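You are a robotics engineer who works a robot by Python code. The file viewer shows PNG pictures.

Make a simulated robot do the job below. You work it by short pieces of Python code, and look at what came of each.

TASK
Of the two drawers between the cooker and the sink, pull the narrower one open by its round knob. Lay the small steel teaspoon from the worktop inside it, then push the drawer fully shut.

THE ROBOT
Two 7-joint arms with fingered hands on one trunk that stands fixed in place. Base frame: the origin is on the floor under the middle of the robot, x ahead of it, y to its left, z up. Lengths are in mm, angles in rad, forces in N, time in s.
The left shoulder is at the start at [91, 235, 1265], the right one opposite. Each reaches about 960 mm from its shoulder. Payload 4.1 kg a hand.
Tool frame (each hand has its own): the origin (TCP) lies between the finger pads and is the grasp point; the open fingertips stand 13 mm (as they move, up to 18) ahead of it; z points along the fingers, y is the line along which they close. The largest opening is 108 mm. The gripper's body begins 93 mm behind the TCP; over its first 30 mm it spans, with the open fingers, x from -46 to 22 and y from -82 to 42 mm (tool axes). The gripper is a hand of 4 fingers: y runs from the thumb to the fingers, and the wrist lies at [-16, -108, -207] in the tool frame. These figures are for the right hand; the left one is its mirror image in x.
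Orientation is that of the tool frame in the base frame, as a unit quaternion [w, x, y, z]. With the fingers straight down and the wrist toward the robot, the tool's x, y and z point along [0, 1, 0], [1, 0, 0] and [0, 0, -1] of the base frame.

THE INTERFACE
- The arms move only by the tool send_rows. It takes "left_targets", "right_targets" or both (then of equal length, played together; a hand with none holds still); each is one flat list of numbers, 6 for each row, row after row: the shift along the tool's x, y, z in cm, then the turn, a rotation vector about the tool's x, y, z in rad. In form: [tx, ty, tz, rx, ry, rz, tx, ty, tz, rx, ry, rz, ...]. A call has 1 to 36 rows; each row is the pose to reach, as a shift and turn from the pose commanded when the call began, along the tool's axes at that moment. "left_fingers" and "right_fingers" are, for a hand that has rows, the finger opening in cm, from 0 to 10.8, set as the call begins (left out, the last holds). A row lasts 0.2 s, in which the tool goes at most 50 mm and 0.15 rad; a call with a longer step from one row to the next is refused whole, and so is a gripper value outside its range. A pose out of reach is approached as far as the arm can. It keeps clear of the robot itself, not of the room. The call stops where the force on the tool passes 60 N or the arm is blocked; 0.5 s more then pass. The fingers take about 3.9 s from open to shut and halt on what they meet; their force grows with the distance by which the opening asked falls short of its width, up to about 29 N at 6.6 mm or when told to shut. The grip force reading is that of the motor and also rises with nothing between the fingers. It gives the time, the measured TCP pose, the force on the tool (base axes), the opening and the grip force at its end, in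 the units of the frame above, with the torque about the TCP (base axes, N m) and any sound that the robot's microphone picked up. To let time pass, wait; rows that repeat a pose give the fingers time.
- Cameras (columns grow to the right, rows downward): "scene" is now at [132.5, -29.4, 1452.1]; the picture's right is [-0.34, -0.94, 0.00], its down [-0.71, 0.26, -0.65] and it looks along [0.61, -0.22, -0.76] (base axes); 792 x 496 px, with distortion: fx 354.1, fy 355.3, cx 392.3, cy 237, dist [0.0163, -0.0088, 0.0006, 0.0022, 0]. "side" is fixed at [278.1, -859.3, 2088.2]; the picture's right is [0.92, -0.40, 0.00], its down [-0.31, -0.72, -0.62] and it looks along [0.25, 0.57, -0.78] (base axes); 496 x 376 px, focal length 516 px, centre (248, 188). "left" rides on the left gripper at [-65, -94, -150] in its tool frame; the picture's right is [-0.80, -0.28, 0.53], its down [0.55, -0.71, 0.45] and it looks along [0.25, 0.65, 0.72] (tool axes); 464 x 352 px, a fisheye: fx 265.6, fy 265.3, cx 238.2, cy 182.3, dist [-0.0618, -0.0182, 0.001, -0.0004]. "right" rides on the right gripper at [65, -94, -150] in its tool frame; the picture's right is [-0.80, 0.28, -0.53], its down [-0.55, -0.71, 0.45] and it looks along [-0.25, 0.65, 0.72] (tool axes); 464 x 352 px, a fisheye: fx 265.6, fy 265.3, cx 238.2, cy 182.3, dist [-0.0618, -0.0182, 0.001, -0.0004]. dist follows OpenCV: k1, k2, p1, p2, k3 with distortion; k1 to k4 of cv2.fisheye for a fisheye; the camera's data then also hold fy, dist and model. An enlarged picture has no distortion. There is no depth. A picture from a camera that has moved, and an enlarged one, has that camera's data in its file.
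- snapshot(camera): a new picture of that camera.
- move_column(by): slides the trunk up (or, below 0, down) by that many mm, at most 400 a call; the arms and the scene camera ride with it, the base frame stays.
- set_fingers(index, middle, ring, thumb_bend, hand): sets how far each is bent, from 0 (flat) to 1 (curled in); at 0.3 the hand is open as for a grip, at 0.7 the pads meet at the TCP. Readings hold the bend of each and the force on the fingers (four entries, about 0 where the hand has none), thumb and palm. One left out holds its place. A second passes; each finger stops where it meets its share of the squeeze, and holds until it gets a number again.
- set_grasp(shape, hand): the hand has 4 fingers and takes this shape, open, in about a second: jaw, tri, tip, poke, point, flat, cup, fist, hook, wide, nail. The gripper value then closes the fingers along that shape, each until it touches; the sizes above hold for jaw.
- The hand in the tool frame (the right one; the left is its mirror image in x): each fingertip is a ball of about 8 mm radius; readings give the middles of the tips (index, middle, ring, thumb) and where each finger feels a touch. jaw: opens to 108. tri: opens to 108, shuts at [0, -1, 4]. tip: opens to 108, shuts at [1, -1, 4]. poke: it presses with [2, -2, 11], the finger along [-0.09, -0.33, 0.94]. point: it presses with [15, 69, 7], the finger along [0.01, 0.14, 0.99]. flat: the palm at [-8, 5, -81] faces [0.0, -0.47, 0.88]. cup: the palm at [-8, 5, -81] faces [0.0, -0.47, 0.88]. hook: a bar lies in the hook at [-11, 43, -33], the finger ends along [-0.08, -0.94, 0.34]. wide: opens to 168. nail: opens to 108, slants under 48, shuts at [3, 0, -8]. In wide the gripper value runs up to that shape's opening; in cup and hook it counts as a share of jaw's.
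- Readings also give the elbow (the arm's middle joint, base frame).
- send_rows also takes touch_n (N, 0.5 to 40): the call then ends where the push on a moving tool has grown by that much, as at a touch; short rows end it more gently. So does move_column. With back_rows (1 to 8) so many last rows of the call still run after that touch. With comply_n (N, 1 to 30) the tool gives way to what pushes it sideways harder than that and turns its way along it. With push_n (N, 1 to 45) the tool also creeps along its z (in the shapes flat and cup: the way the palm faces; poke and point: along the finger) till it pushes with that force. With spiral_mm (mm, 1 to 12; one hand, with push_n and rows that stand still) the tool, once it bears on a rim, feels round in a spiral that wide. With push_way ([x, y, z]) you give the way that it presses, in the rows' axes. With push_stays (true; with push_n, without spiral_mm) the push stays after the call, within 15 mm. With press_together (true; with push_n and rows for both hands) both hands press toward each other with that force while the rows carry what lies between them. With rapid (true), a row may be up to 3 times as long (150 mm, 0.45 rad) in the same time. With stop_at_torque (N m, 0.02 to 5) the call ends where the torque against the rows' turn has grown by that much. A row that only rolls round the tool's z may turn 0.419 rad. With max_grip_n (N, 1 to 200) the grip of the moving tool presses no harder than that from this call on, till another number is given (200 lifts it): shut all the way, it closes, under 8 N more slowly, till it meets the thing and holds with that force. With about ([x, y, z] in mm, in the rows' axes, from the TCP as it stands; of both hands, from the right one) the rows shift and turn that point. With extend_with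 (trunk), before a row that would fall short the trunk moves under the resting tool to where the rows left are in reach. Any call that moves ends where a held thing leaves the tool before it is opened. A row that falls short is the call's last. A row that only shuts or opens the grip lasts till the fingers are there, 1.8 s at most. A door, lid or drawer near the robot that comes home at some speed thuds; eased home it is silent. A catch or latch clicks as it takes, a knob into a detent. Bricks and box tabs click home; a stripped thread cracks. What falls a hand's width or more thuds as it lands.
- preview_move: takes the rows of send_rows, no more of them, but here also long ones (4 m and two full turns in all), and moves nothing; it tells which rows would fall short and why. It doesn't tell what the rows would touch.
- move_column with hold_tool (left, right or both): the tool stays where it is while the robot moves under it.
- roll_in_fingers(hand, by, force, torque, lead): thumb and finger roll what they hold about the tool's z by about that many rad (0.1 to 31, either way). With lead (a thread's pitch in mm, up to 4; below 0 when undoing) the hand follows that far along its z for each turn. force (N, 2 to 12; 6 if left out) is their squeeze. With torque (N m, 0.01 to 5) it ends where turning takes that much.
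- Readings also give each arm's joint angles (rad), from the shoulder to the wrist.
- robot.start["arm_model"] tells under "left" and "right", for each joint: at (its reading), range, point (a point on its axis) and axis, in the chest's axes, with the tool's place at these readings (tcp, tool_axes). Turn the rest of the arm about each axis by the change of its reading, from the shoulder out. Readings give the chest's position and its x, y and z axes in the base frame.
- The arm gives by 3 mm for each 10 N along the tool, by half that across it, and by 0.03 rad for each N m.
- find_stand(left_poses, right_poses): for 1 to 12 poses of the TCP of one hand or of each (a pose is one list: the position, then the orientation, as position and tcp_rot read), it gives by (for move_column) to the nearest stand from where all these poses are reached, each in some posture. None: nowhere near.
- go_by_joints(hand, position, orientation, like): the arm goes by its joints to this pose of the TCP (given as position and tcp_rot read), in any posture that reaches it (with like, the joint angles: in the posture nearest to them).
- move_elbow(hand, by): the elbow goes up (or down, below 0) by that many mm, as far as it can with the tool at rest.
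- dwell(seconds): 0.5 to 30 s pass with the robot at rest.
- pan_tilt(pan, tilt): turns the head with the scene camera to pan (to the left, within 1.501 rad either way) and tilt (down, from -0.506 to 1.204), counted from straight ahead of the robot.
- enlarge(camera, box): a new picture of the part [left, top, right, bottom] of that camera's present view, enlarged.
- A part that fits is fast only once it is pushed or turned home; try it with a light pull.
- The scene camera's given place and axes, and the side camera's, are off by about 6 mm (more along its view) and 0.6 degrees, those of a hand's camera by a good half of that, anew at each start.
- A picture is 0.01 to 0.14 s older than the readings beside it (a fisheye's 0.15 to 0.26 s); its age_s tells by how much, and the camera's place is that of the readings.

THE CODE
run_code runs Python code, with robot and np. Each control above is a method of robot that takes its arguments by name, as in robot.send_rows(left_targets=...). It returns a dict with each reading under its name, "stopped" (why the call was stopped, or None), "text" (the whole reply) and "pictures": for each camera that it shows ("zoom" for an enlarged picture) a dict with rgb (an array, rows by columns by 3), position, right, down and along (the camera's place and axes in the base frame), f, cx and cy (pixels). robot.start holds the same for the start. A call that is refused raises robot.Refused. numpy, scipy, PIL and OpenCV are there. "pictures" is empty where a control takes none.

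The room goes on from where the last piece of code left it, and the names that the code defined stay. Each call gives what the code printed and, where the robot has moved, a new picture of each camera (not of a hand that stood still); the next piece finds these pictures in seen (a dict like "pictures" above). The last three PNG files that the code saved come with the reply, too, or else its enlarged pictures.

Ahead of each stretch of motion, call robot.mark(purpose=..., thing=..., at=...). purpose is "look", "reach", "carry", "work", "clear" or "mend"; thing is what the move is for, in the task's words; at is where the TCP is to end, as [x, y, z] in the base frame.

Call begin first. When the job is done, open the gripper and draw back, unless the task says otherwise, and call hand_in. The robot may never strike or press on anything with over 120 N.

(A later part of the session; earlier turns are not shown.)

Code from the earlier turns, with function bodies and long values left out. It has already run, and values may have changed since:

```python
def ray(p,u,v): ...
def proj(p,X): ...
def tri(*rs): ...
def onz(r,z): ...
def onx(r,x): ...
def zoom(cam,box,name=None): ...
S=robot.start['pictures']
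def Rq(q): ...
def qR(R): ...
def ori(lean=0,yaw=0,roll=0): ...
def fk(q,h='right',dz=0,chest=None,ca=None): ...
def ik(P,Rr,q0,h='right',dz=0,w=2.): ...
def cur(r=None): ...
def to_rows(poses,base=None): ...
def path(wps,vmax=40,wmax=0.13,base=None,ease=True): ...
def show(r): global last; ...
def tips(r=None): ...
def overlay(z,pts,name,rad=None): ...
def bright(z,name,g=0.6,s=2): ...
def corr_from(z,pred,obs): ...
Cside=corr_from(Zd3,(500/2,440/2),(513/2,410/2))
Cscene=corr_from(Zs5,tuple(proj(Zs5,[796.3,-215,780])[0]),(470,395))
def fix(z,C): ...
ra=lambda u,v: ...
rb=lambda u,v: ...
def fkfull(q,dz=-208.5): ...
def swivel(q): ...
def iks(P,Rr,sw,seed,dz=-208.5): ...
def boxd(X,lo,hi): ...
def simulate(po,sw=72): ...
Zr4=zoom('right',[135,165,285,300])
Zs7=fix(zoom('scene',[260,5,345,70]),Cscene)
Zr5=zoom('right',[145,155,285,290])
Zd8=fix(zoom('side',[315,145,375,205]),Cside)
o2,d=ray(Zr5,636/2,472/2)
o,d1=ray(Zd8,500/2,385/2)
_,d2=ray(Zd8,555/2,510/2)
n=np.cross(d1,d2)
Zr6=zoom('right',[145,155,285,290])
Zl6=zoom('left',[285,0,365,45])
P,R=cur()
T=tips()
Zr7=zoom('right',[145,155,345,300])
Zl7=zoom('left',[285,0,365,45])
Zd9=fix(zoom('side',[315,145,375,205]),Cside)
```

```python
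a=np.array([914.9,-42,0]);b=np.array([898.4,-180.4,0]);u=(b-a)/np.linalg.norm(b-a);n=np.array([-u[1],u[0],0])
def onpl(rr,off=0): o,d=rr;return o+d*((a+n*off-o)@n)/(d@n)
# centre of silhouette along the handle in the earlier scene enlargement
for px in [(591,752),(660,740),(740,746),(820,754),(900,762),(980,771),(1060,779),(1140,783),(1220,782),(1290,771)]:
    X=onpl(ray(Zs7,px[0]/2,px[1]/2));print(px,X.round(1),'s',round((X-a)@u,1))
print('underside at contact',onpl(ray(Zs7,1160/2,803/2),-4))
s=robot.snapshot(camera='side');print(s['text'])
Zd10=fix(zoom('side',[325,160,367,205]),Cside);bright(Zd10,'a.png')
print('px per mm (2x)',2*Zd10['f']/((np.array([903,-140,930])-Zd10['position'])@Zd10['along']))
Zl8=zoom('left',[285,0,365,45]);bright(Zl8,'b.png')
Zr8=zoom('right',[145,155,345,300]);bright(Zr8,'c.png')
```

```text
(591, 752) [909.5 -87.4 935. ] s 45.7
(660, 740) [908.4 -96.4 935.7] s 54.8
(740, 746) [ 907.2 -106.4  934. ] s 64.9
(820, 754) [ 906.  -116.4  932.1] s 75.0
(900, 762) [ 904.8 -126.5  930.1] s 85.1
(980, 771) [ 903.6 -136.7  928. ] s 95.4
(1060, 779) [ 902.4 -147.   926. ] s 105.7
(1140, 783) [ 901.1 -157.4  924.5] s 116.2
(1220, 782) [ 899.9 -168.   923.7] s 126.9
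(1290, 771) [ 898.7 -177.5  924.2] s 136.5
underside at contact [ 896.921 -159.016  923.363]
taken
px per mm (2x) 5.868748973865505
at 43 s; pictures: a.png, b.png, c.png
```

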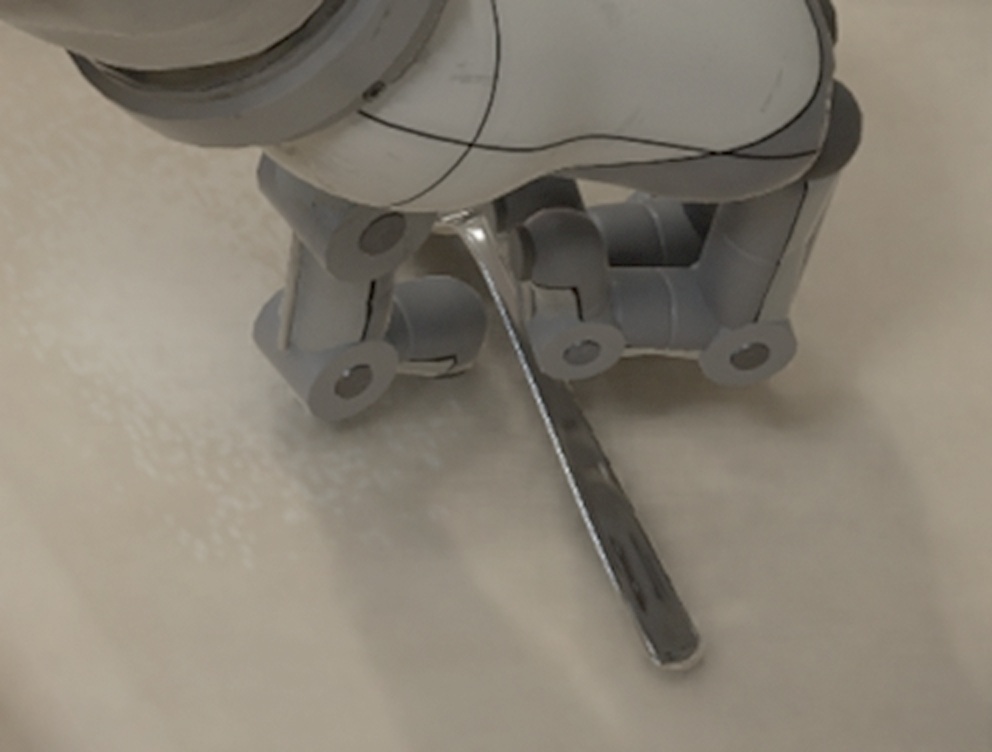

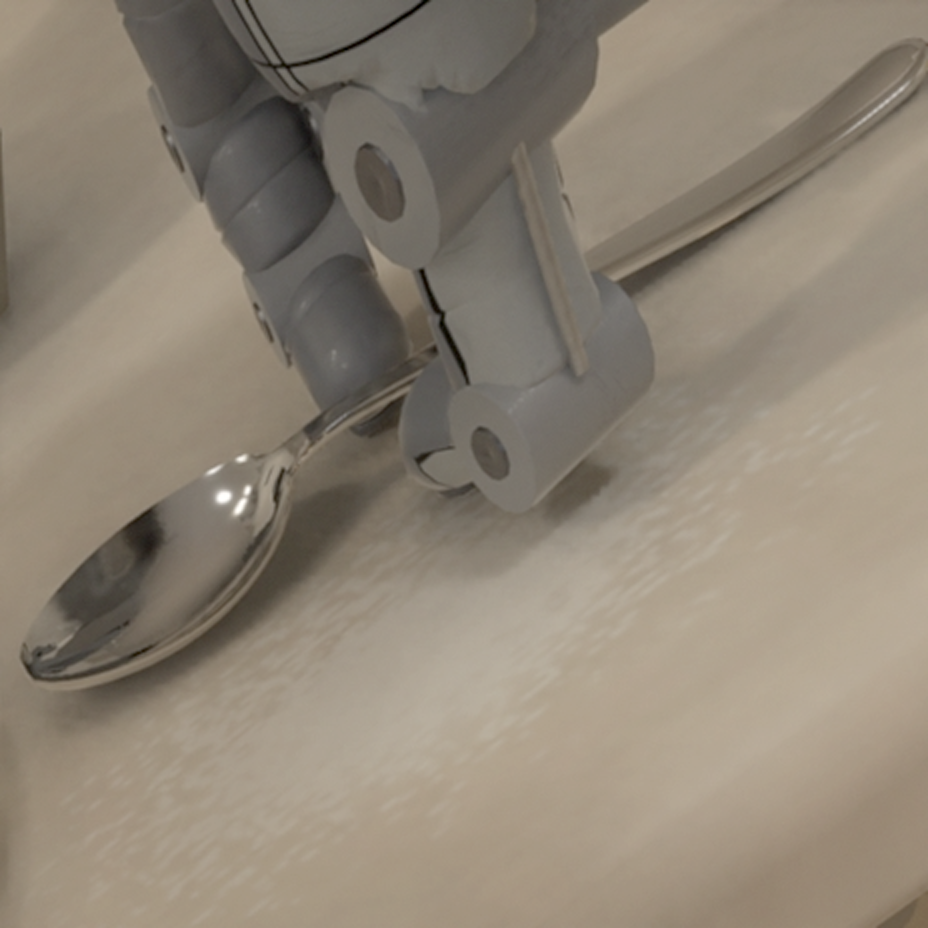

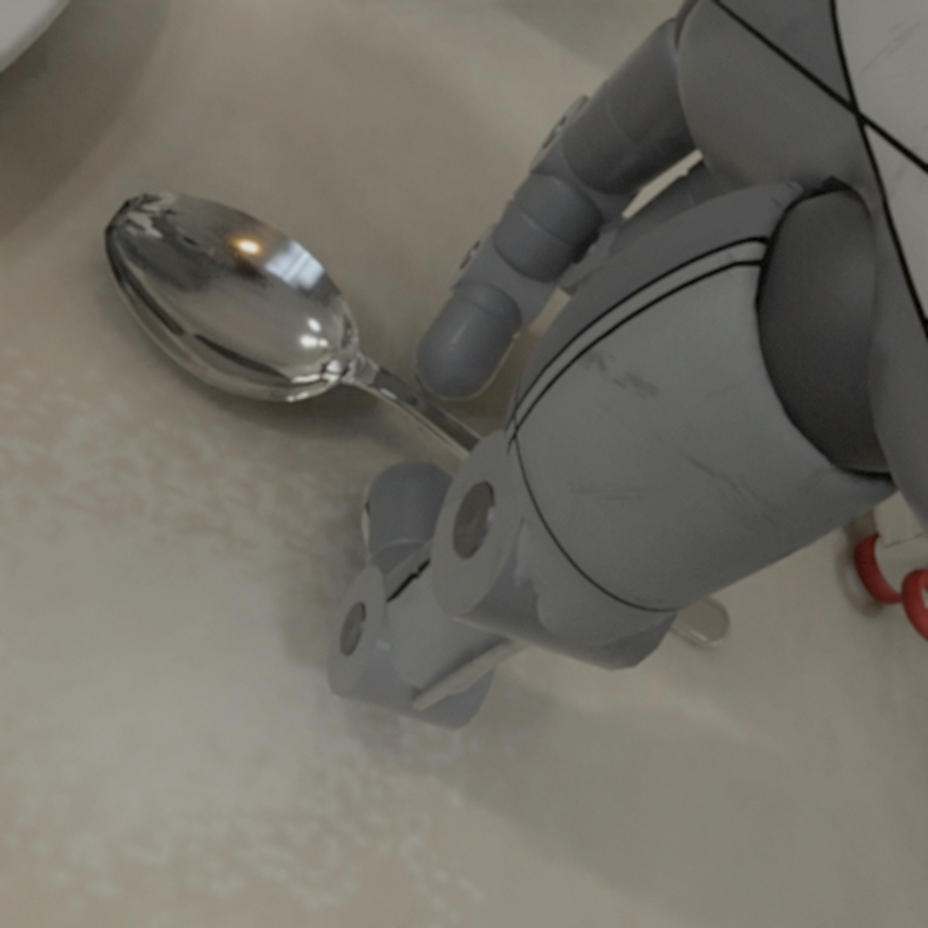

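```python
P,R=cur()
tgt=P+R.apply([-23,1.2,0]);tgt[2]=P[2]
robot.mark(purpose='mend',thing='small steel teaspoon',at=[float(x) for x in tgt])
po=[(P+(tgt-P)*t+[0,0,h],R) for t,h in ((.15,1),(.45,1.5),(.8,1),(1,0))]
r=show(robot.send_rows(right_targets=to_rows(po)))
r=show(robot.send_rows(right_targets=[0]*6*3,push_n=3))
T=tips();print(T)
Zr7=zoom('right',[125,135,325,300]);overlay(Zr7,[T[0],T[3],(T[0]+T[3])/2],'a.png')
Zl7=zoom('left',[285,0,365,45]);bright(Zl7,'b.png')
Zd9=fix(zoom('side',[325,160,367,205]),Cside);overlay(Zd9,[T[0],T[3]],'c.png')
```

```text
stopped: None
time: 44.7
right_position: [905.2, -132.3, 925.9]
right_tcp_rot: [0.02, 0.75, 0.66, 0.018]
right_force: [-0.1, 0.0, 0.2]
right_moment: [-0.01, 0.0, -0.04]
right_width: 18.3
right_finger_force: 0.0
right_shape: nail
right_bend: [0.71, 0.93, 0.95, 0.3]
right_finger forces: [0.0, 0.0, 0.1, 0.0, 0.0, 0.0]
right_fingertips: [[1.7, 16.1, -8.2], [-10.7, -4.6, -51.2], [-27.1, -8.2, -59.7], [1.2, -16.9, -9.0]]
right_joint angles: [1.424, 0.37, -0.764, 0.829, 0.66, -1.316, 0.752]
right_elbow: [473.6, -246.3, 1022.8]
right joints allow a turn about the tool's z of: [0.524, -0.698]
trunk travel left (down, up): [-547.0, 393.0]
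chest position: [5.6, 0.0, 1038.6]
stopped: None
time: 45.5
right_position: [905.1, -133.2, 925.4]
right_tcp_rot: [0.022, 0.751, 0.66, 0.019]
right_force: [-0.7, 0.8, 2.5]
right_mean force: [-0.12, -0.21, 1.26]
right_moment: [0.01, 0.05, 0.03]
right_width: 18.5
right_finger_force: 0.1
right_shape: nail
right_bend: [0.71, 0.93, 0.95, 0.3]
right_finger forces: [0.0, 0.1, 0.0, 0.1, 2.9, 0.0]
right_fingertips: [[1.7, 16.1, -8.2], [-10.7, -4.6, -51.2], [-27.1, -8.2, -59.7], [1.2, -16.9, -9.0]]
right_touch: [-, -, -, [6.0, -11.6, -0.1]]
right_joint angles: [1.421, 0.37, -0.764, 0.831, 0.658, -1.316, 0.754]
right_elbow: [474.6, -249.5, 1028.1]
right joints allow a turn about the tool's z of: [0.524, -0.698]
trunk travel left (down, up): [-547.0, 393.0]
chest position: [5.2, 0.0, 1038.7]
[[ 920.786 -133.513  934.521]
 [ 896.225 -142.814  976.252]
 [ 890.064 -158.549  984.536]
 [ 888.004 -129.771  933.402]]
at 46 s; pictures: scene, right, side, a.png, b.png, c.png
```

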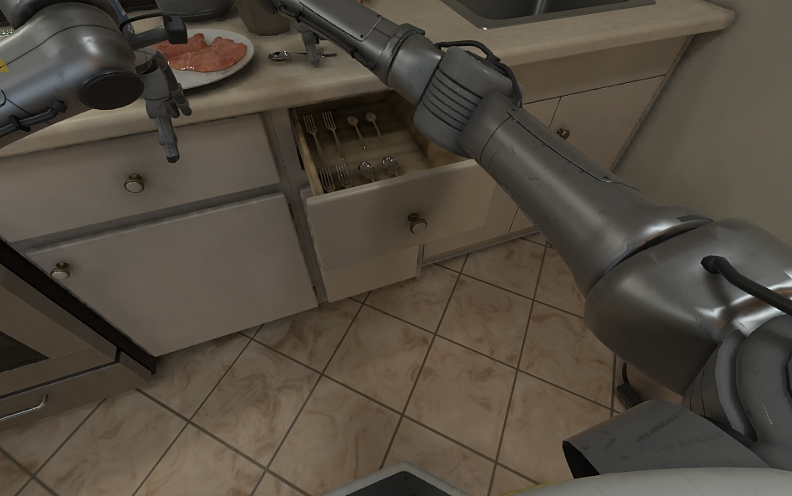

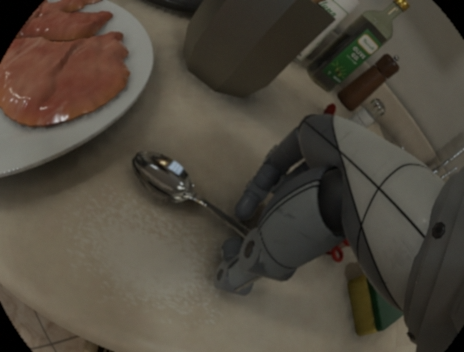

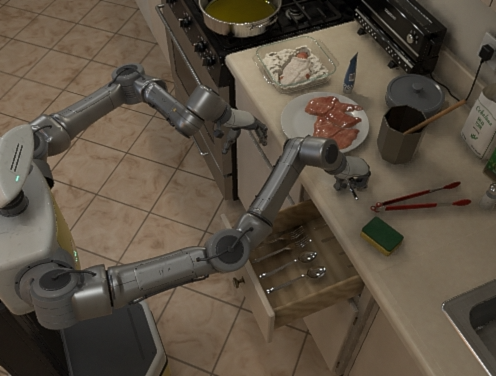

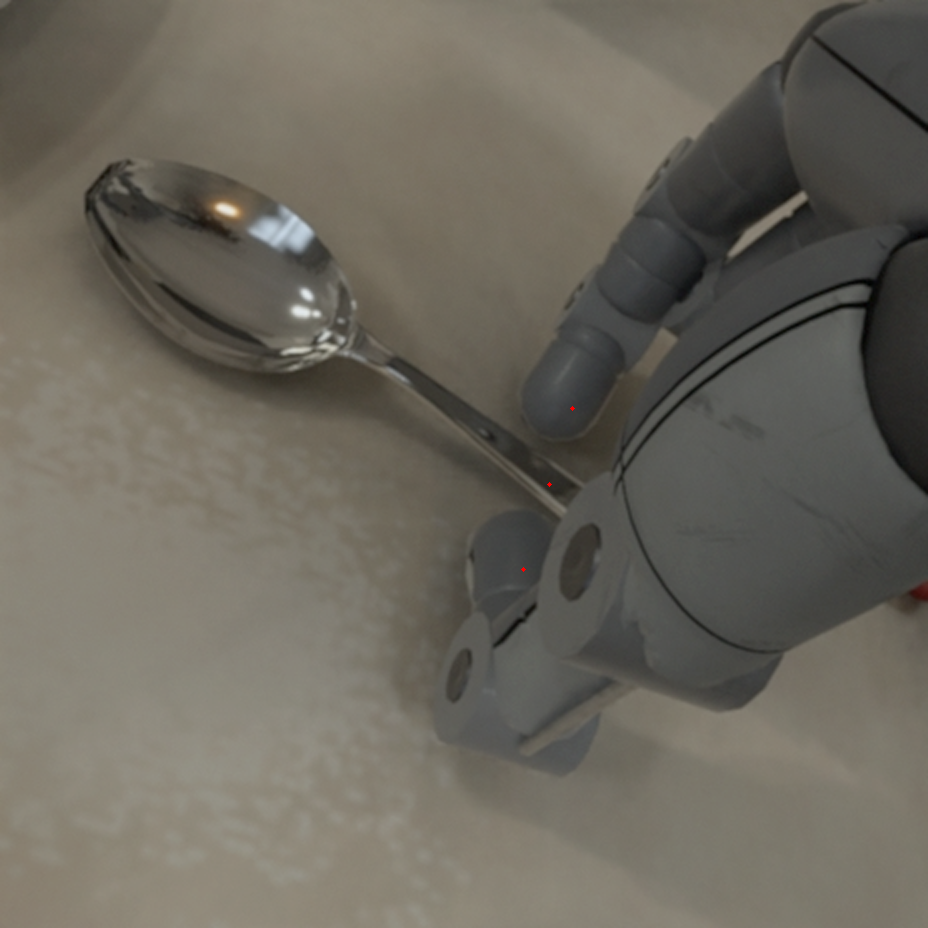

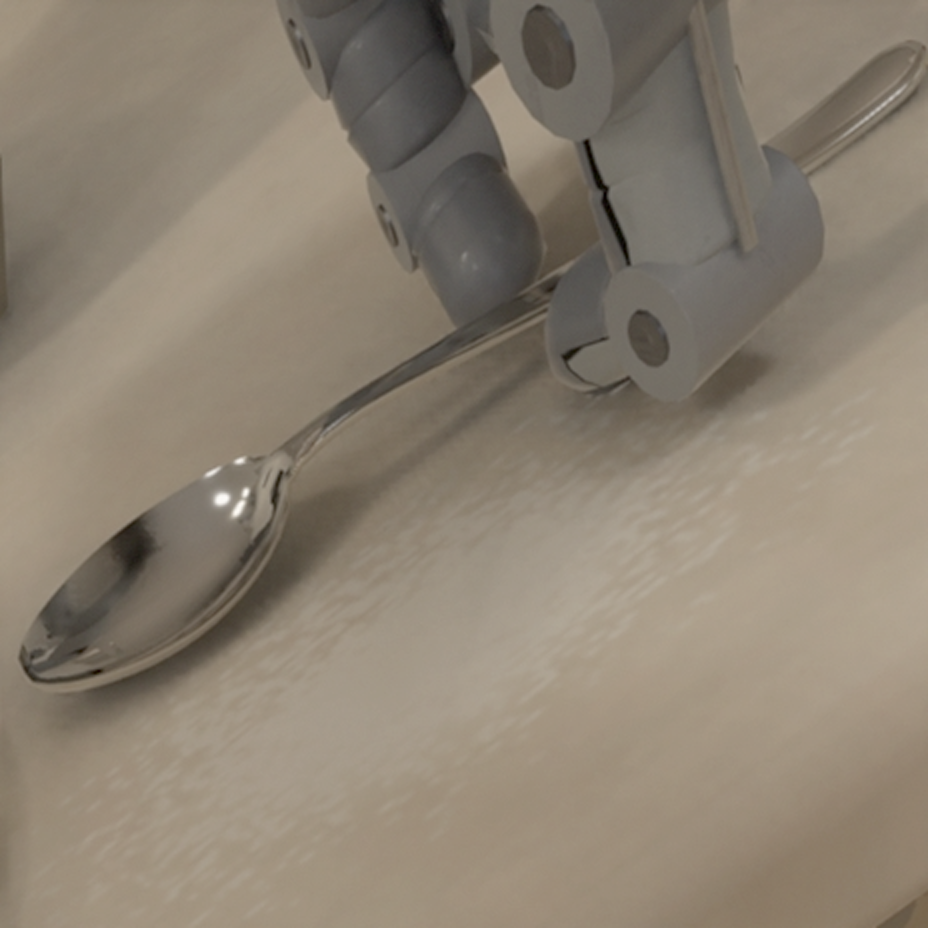

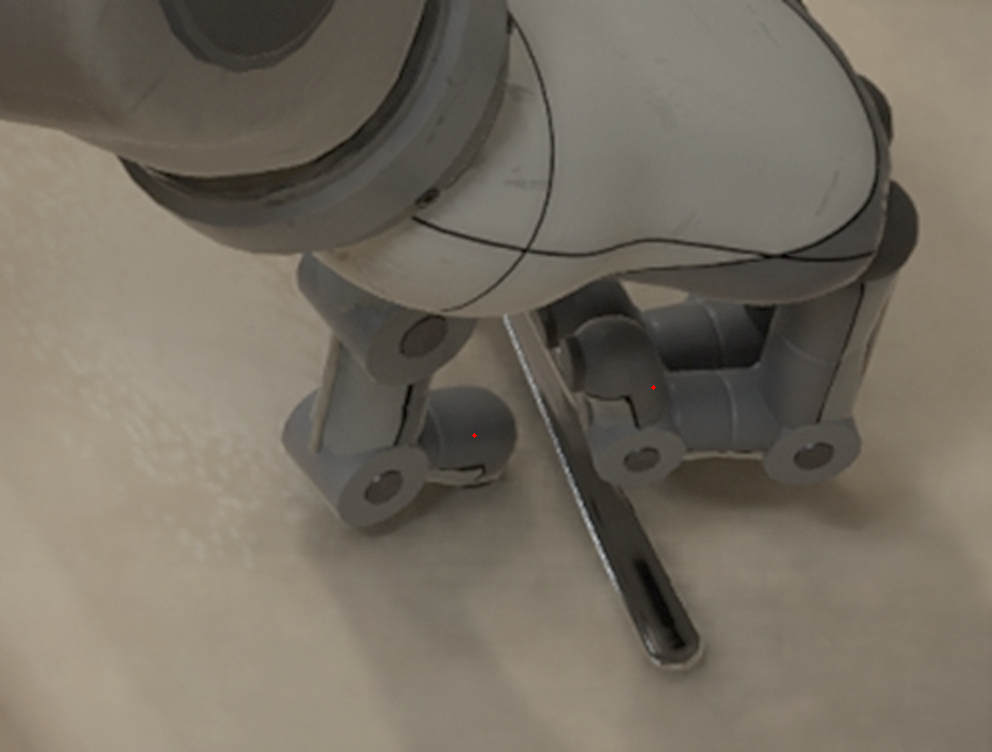

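```python
r=show(robot.send_rows(right_targets=[0]*6*5,right_fingers=0,max_grip_n=5,push_n=3))
T=tips();print(T)
Zr7=zoom('right',[125,135,325,300]);overlay(Zr7,[T[0],T[3],(T[0]+T[3])/2],'a.png')
Zl7=zoom('left',[285,0,365,45]);bright(Zl7,'b.png')
Zd9=fix(zoom('side',[325,160,367,205]),Cside);overlay(Zd9,[T[0],T[3]],'c.png')
```

```text
stopped: None
time: 47.7
right_position: [905.3, -133.6, 925.0]
right_tcp_rot: [0.019, 0.75, 0.661, 0.018]
right_force: [-0.3, -0.1, 1.9]
right_mean force: [0.09, 0.29, 2.44]
right_moment: [0.04, 0.04, 0.03]
right_width: 4.6
right_finger_force: 5.1
right_shape: nail
right_bend: [0.73, 0.99, 1.0, 0.3]
right_finger forces: [4.3, 0.1, 0.0, 0.0, 5.4, 0.0]
right_fingertips: [[3.8, 8.9, -8.5], [-9.2, -3.8, -61.5], [-27.7, -5.4, -68.7], [2.5, -8.4, -9.3]]
right_touch: [[2.6, 3.4, -7.0], -, -, [2.4, -2.7, -5.4]]
right_joint angles: [1.421, 0.368, -0.763, 0.829, 0.658, -1.314, 0.752]
right_elbow: [474.7, -245.0, 1030.0]
right joints allow a turn about the tool's z of: [0.524, -0.698]
trunk travel left (down, up): [-547.0, 393.0]
chest position: [5.6, 0.5, 1039.4]
[[ 914.152 -130.907  933.961]
 [ 897.175 -141.961  986.2  ]
 [ 892.891 -160.08   993.271]
 [ 896.807 -130.022  933.853]]
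at 48 s; pictures: scene, right, side, a.png, b.png, c.png
```

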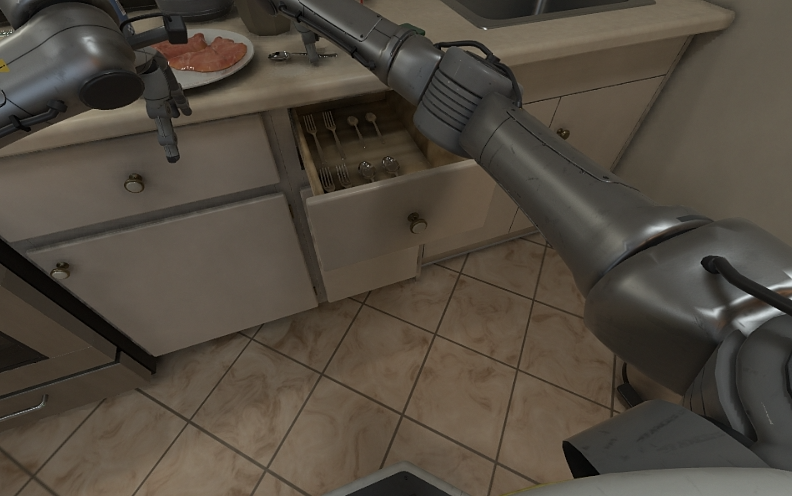

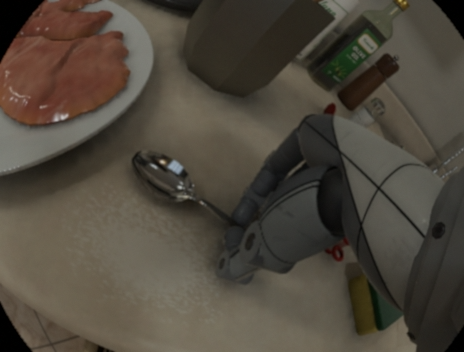

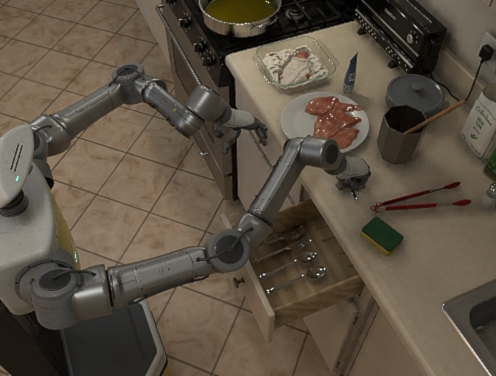

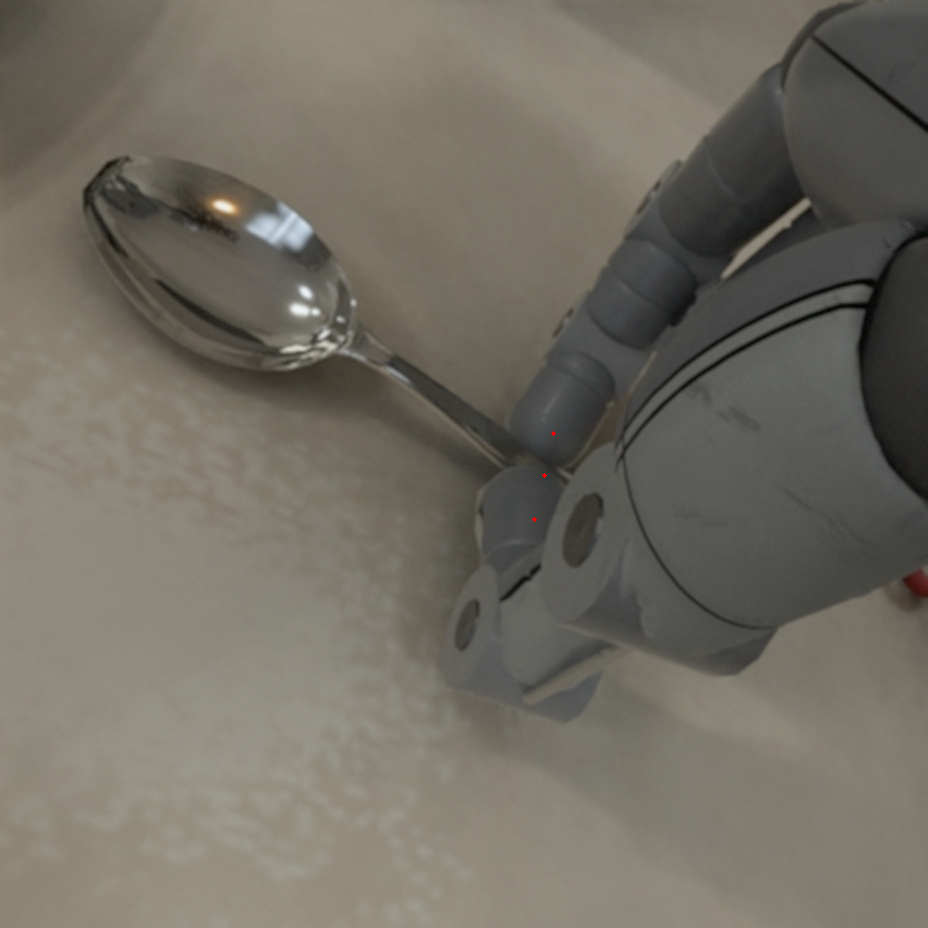

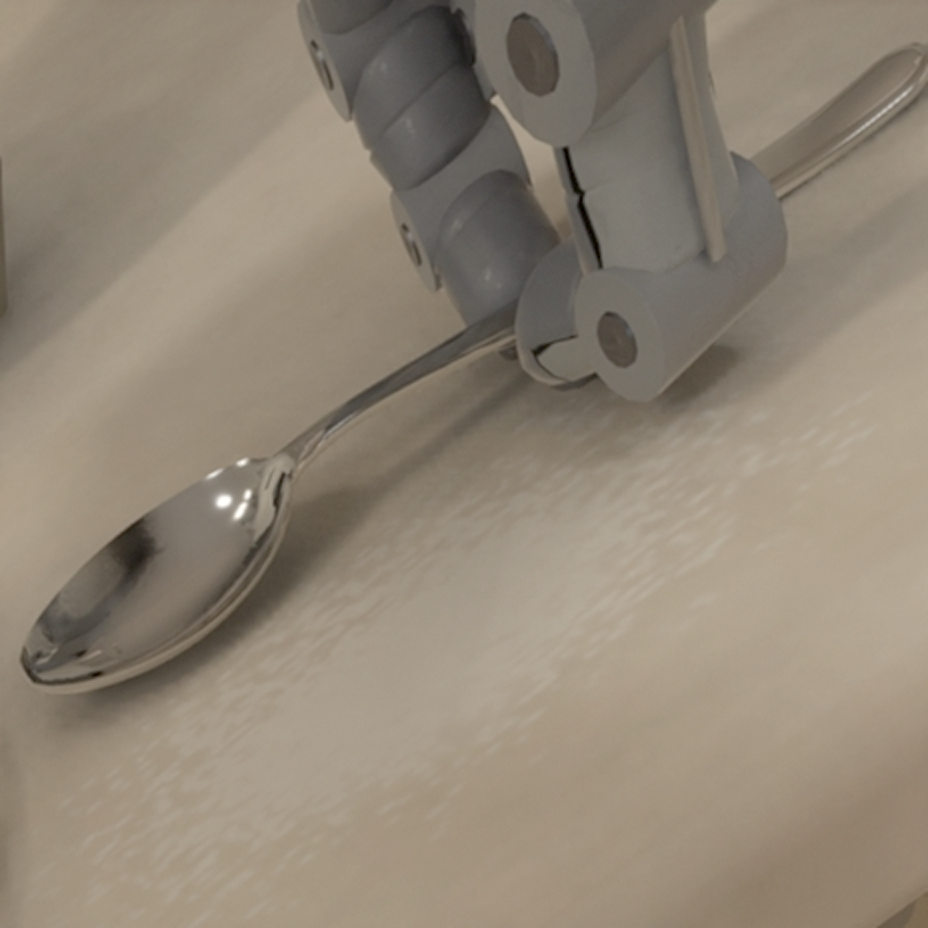

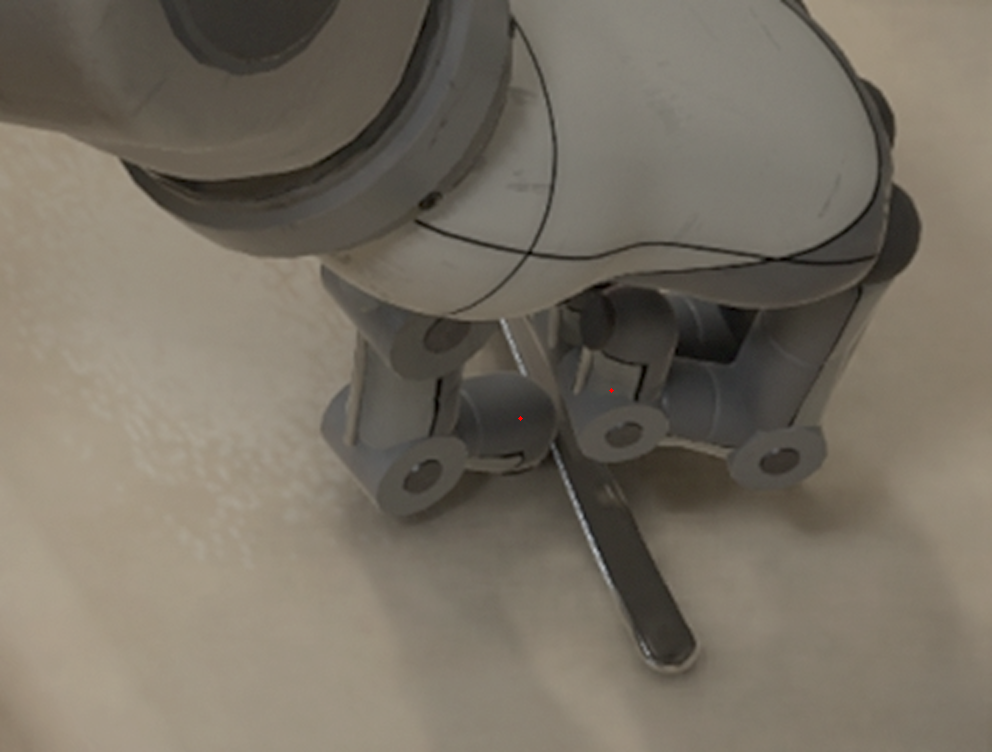

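```python
PG,RG=cur()
robot.mark(purpose='carry',thing='small steel teaspoon',at=[675,-294,724])
r=show(robot.send_rows(right_targets=to_rows([(PG+[0,0,z],RG) for z in (3,8,15,23,31,38,42)])))
T=tips();print(T)
Zr9=zoom('right',[125,135,325,300]);overlay(Zr9,[T[0],T[3],(T[0]+T[3])/2],'a.png')
Zs9=fix(zoom('scene',[255,0,355,70]),Cscene);bright(Zs9,'b.png',s=1)
```

```text
stopped: None
time: 49.4
right_position: [906.1, -132.8, 965.3]
right_tcp_rot: [0.019, 0.75, 0.661, 0.018]
right_force: [0.0, -0.7, 0.0]
right_moment: [-0.02, 0.0, 0.03]
right_width: 2.2
right_finger_force: 5.1
right_shape: nail
right_bend: [0.74, 1.0, 1.0, 0.3]
right_finger forces: [4.4, 0.1, 0.0, 0.1, 4.3, 0.0]
right_fingertips: [[3.7, 8.1, -8.3], [-8.6, -3.2, -61.8], [-27.7, -5.4, -68.7], [3.0, -7.6, -9.0]]
right_touch: [[2.2, 4.0, -2.8], -, -, [-0.2, -1.8, -2.7]]
right_joint angles: [1.491, 0.368, -0.745, 0.784, 0.684, -1.349, 0.716]
right_elbow: [475.7, -241.5, 1051.9]
right joints allow a turn about the tool's z of: [0.349, -0.698]
trunk travel left (down, up): [-547.0, 393.0]
chest position: [5.0, 0.5, 1039.8]
[[ 914.157 -130.107  974.019]
 [ 898.629 -140.64  1026.832]
 [ 893.691 -159.28  1033.571]
 [ 898.478 -128.827  973.896]]
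at 49 s; pictures: scene, right, side, a.png, b.png
```

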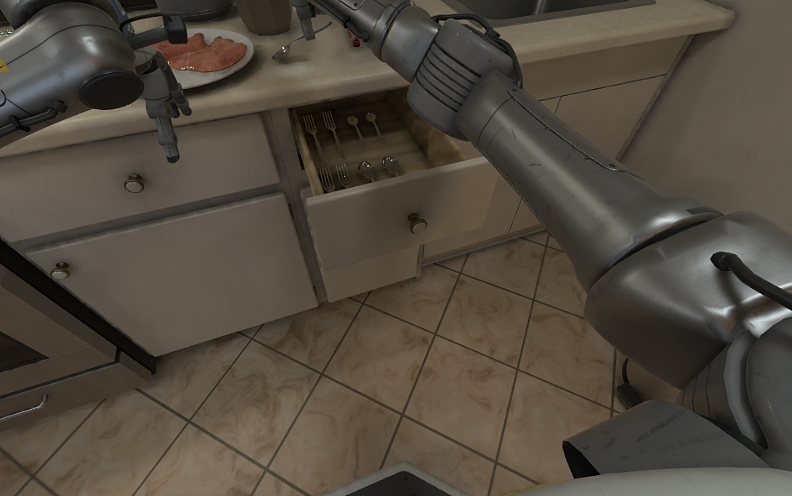

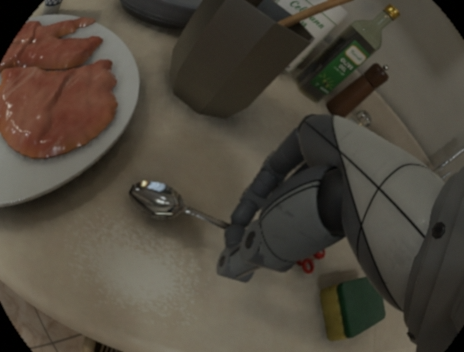

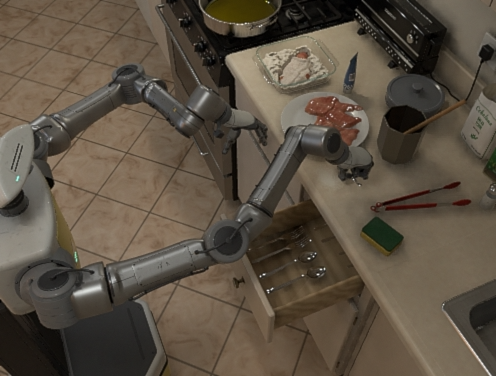

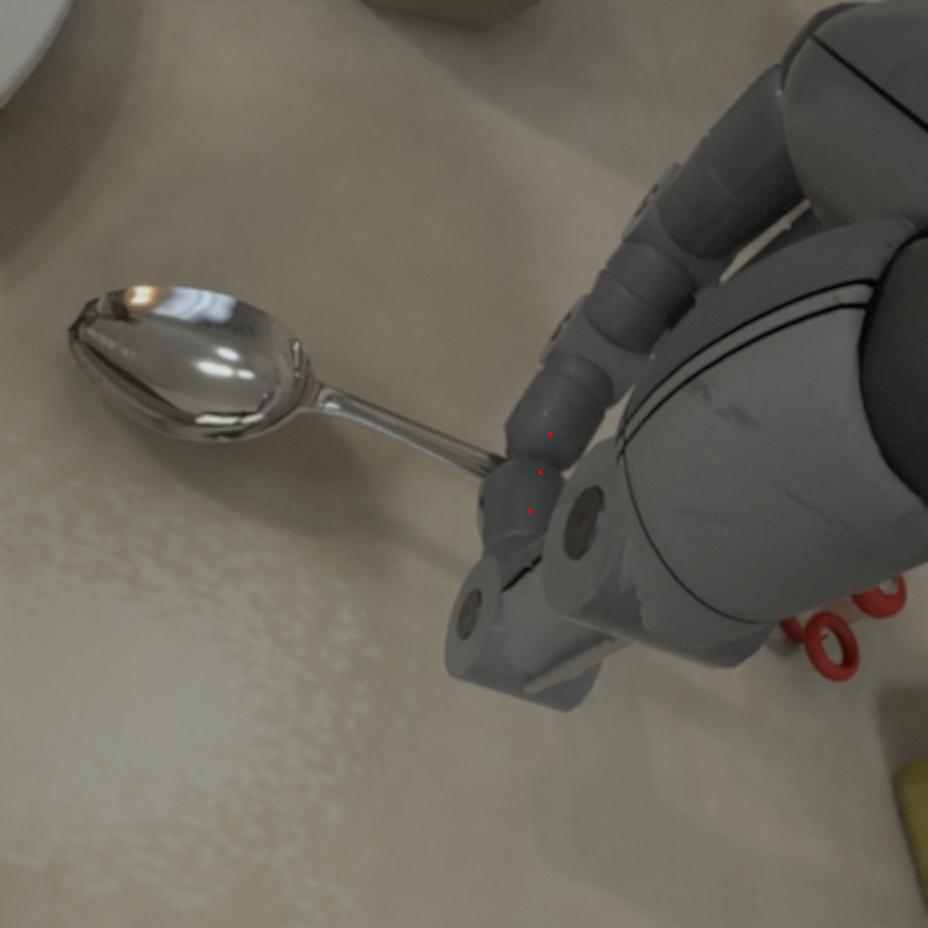

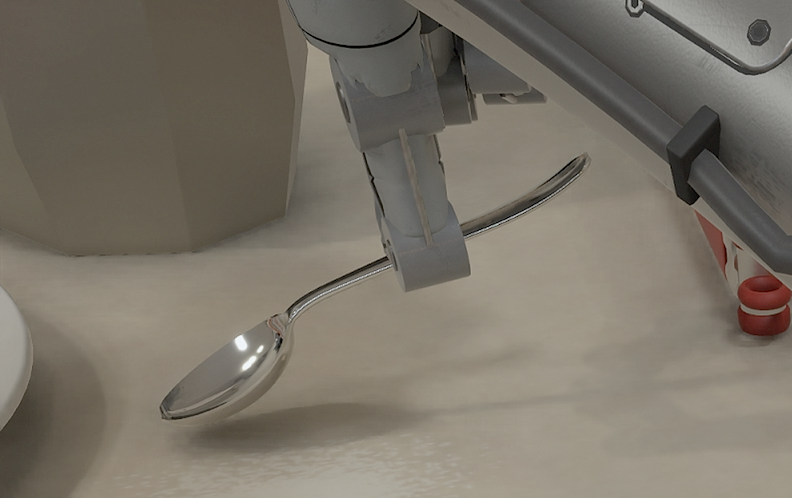

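```python
print('tip',tri(ray(Zr9,80/2,315/2),ray(Zs9,162,411)))
print('neck',tri(ray(Zr9,315/2,396/2),ray(Zs9,288,318)))
Zl9=zoom('left',[280,0,350,40]);bright(Zl9,'a.png')
Zr10=zoom('right',[205,200,265,250]);bright(Zr10,'b.png')
Zd11=fix(zoom('side',[330,150,380,200]),Cside);bright(Zd11,'c.png')
```

```text
tip (array([925.034, -53.024, 926.523]), [0.1, 0.1])
neck (array([915.928, -93.47 , 950.013]), [0.9, 0.9])
at 49 s; pictures: a.png, b.png, c.png
```

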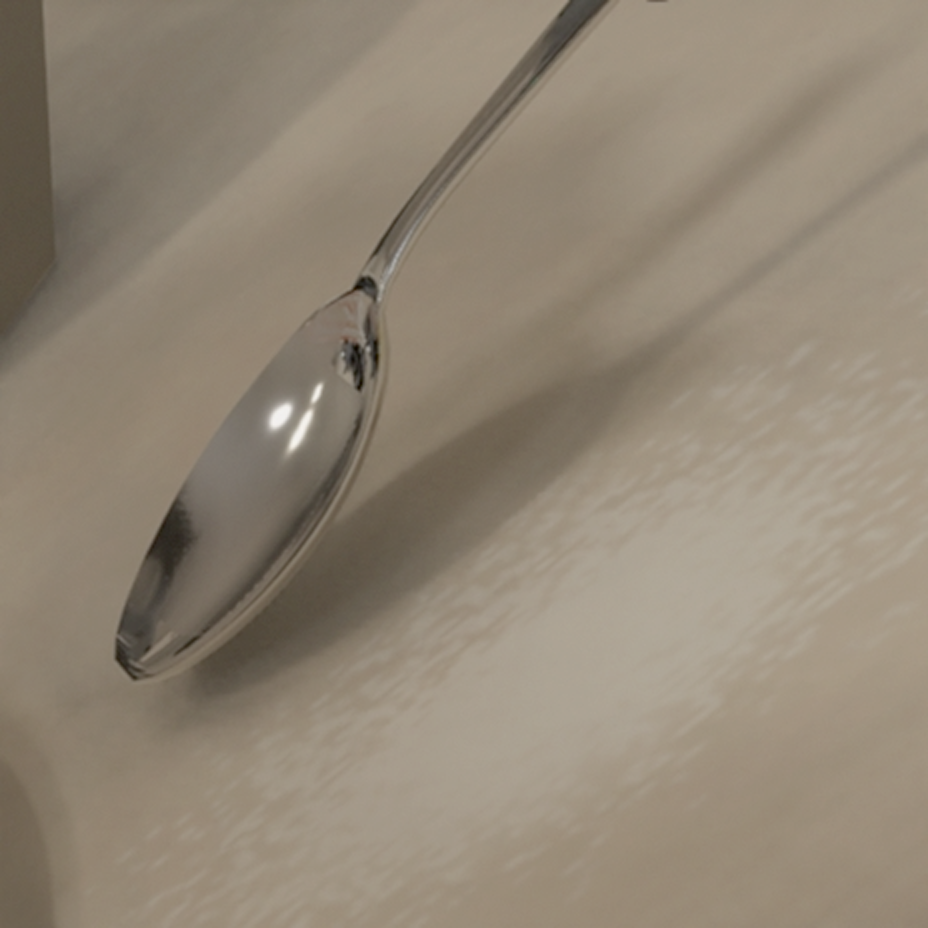

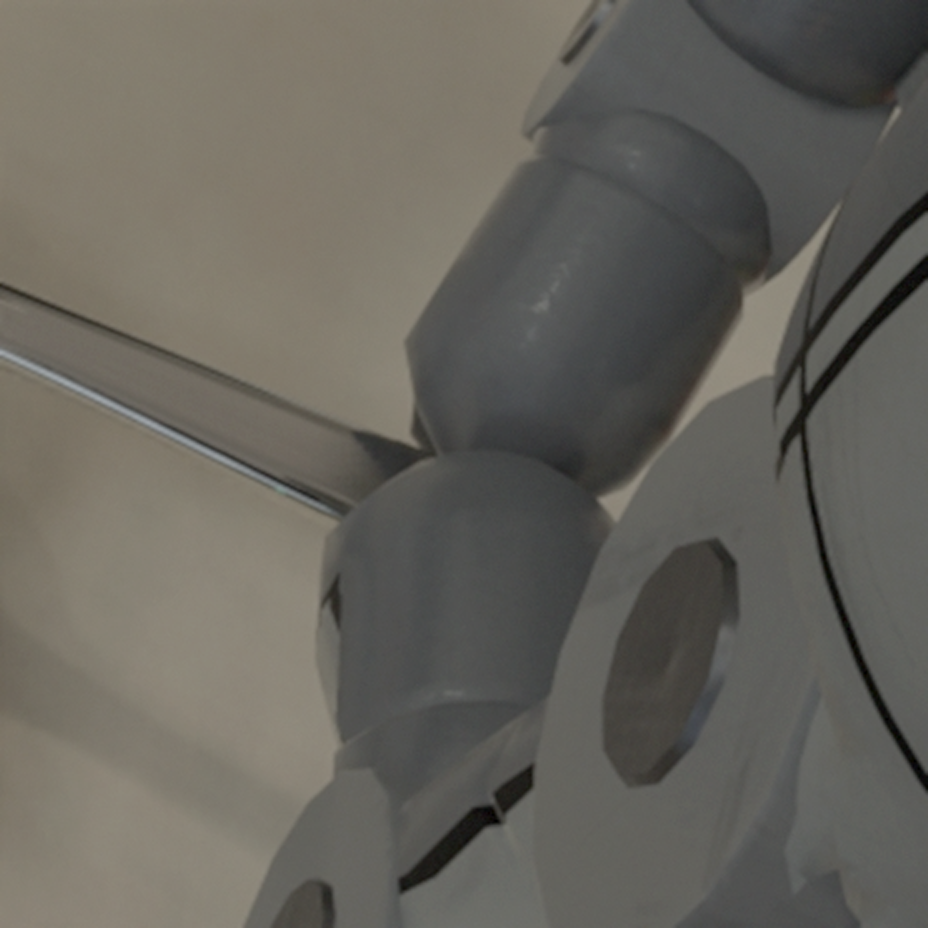

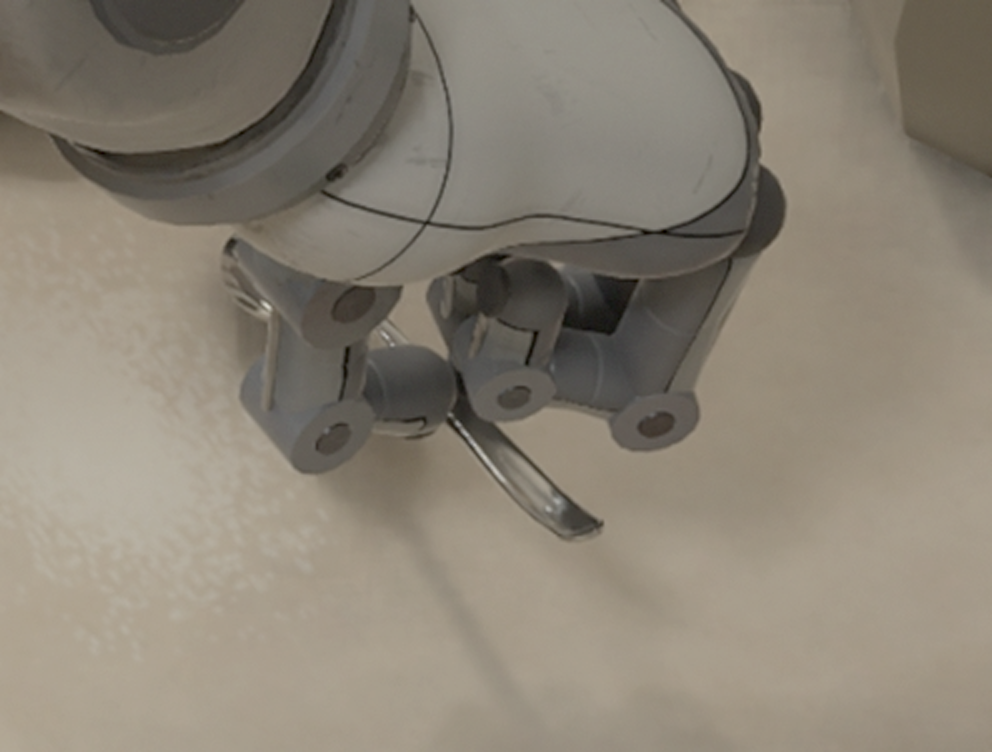

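```python
print('cup base',[onz(ray(Zs7,u/2,v/2),923).round() for u,v in ((0,425),(130,472),(395,465),(595,385))])
print('cup rim',tri(ray(fix(S['scene'],Cscene),283,69),ray(S['left'],279,45)))
P,R=cur()
robot.mark(purpose='mend',thing='small steel teaspoon',at=[906,-133,929.5])
h=P[2]-929.5
r=show(robot.send_rows(right_targets=to_rows([(P-[0,0,h*t],R) for t in (.1,.3,.52,.72,.88,.97,1)])))
P,R=cur()
r=show(robot.send_rows(right_targets=to_rows([(P,R)]*3+[(P+R.apply([x,0,0])+[0,0,z],R) for x,z in ((0,2),(2,8),(8,14),(16,18),(22,19))]),right_fingers=3.0))
T=tips();print(T)
Zr11=zoom('right',[125,135,325,300]);overlay(Zr11,[T[0],T[3],(T[0]+T[3])/2],'a.png')
Zl11=zoom('left',[275,0,375,50]);overlay(Zl11,[T[0],T[3]],'b.png')
Zd12=fix(zoom('side',[315,145,375,205]),Cside);overlay(Zd12,[T[0],T[3]],'c.png')
```

```text
cup base [array([1086.,  -25.,  923.]), array([1061.,  -42.,  923.]), array([1050.,  -79.,  923.]), array([1071., -112.,  923.])]
cup rim (array([1157.421,  -78.525, 1005.556]), [7.8, 7.8])
stopped: None
time: 51.0
right_position: [904.8, -132.1, 927.6]
right_tcp_rot: [0.019, 0.75, 0.661, 0.018]
right_force: [-0.2, -0.1, -0.5]
right_moment: [0.02, -0.03, 0.0]
right_width: 2.8
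right_finger_force: 5.0
right_shape: nail
right_bend: [0.74, 1.0, 1.0, 0.31]
right_finger forces: [6.5, 0.0, 0.1, 0.0, 5.1, 0.1]
right_fingertips: [[3.7, 8.1, -8.3], [-8.6, -3.2, -61.8], [-27.7, -5.4, -68.7], [2.5, -7.8, -9.5]]
right_touch: [[2.4, 3.7, -3.1], -, -, [0.9, -2.5, -4.2]]
right_joint angles: [1.428, 0.363, -0.747, 0.82, 0.649, -1.321, 0.744]
right_elbow: [475.6, -247.5, 1027.0]
right joints allow a turn about the tool's z of: [0.524, -0.698]
trunk travel left (down, up): [-547.0, 393.0]
chest position: [4.9, 0.5, 1039.8]
stopped: None
time: 54.1
right_position: [908.5, -110.2, 948.3]
right_tcp_rot: [0.019, 0.75, 0.661, 0.018]
right_force: [-0.2, -0.8, -0.4]
right_moment: [0.03, -0.01, -0.02]
right_width: 31.4
right_finger_force: 0.1
right_shape: nail
right_bend: [0.67, 0.93, 0.95, 0.3]
right_finger forces: [0.0, 0.0, 0.1, 0.0, 0.0, 0.1]
right_fingertips: [[0.8, 23.5, -7.1], [-9.4, -4.2, -50.6], [-26.4, -7.1, -59.8], [0.2, -23.5, -8.6]]
right_joint angles: [1.494, 0.314, -0.756, 0.726, 0.663, -1.312, 0.731]
right_elbow: [475.6, -223.1, 1047.9]
right joints allow a turn about the tool's z of: [0.349, -0.698]
trunk travel left (down, up): [-547.0, 393.0]
chest position: [5.0, 0.6, 1039.8]
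[[ 931.512 -112.323  956.621]
 [ 900.521 -118.76   998.593]
 [ 895.034 -135.218 1007.597]
 [ 884.795 -107.011  955.66 ]]
at 54 s; pictures: scene, right, side, a.png, b.png, c.png
```

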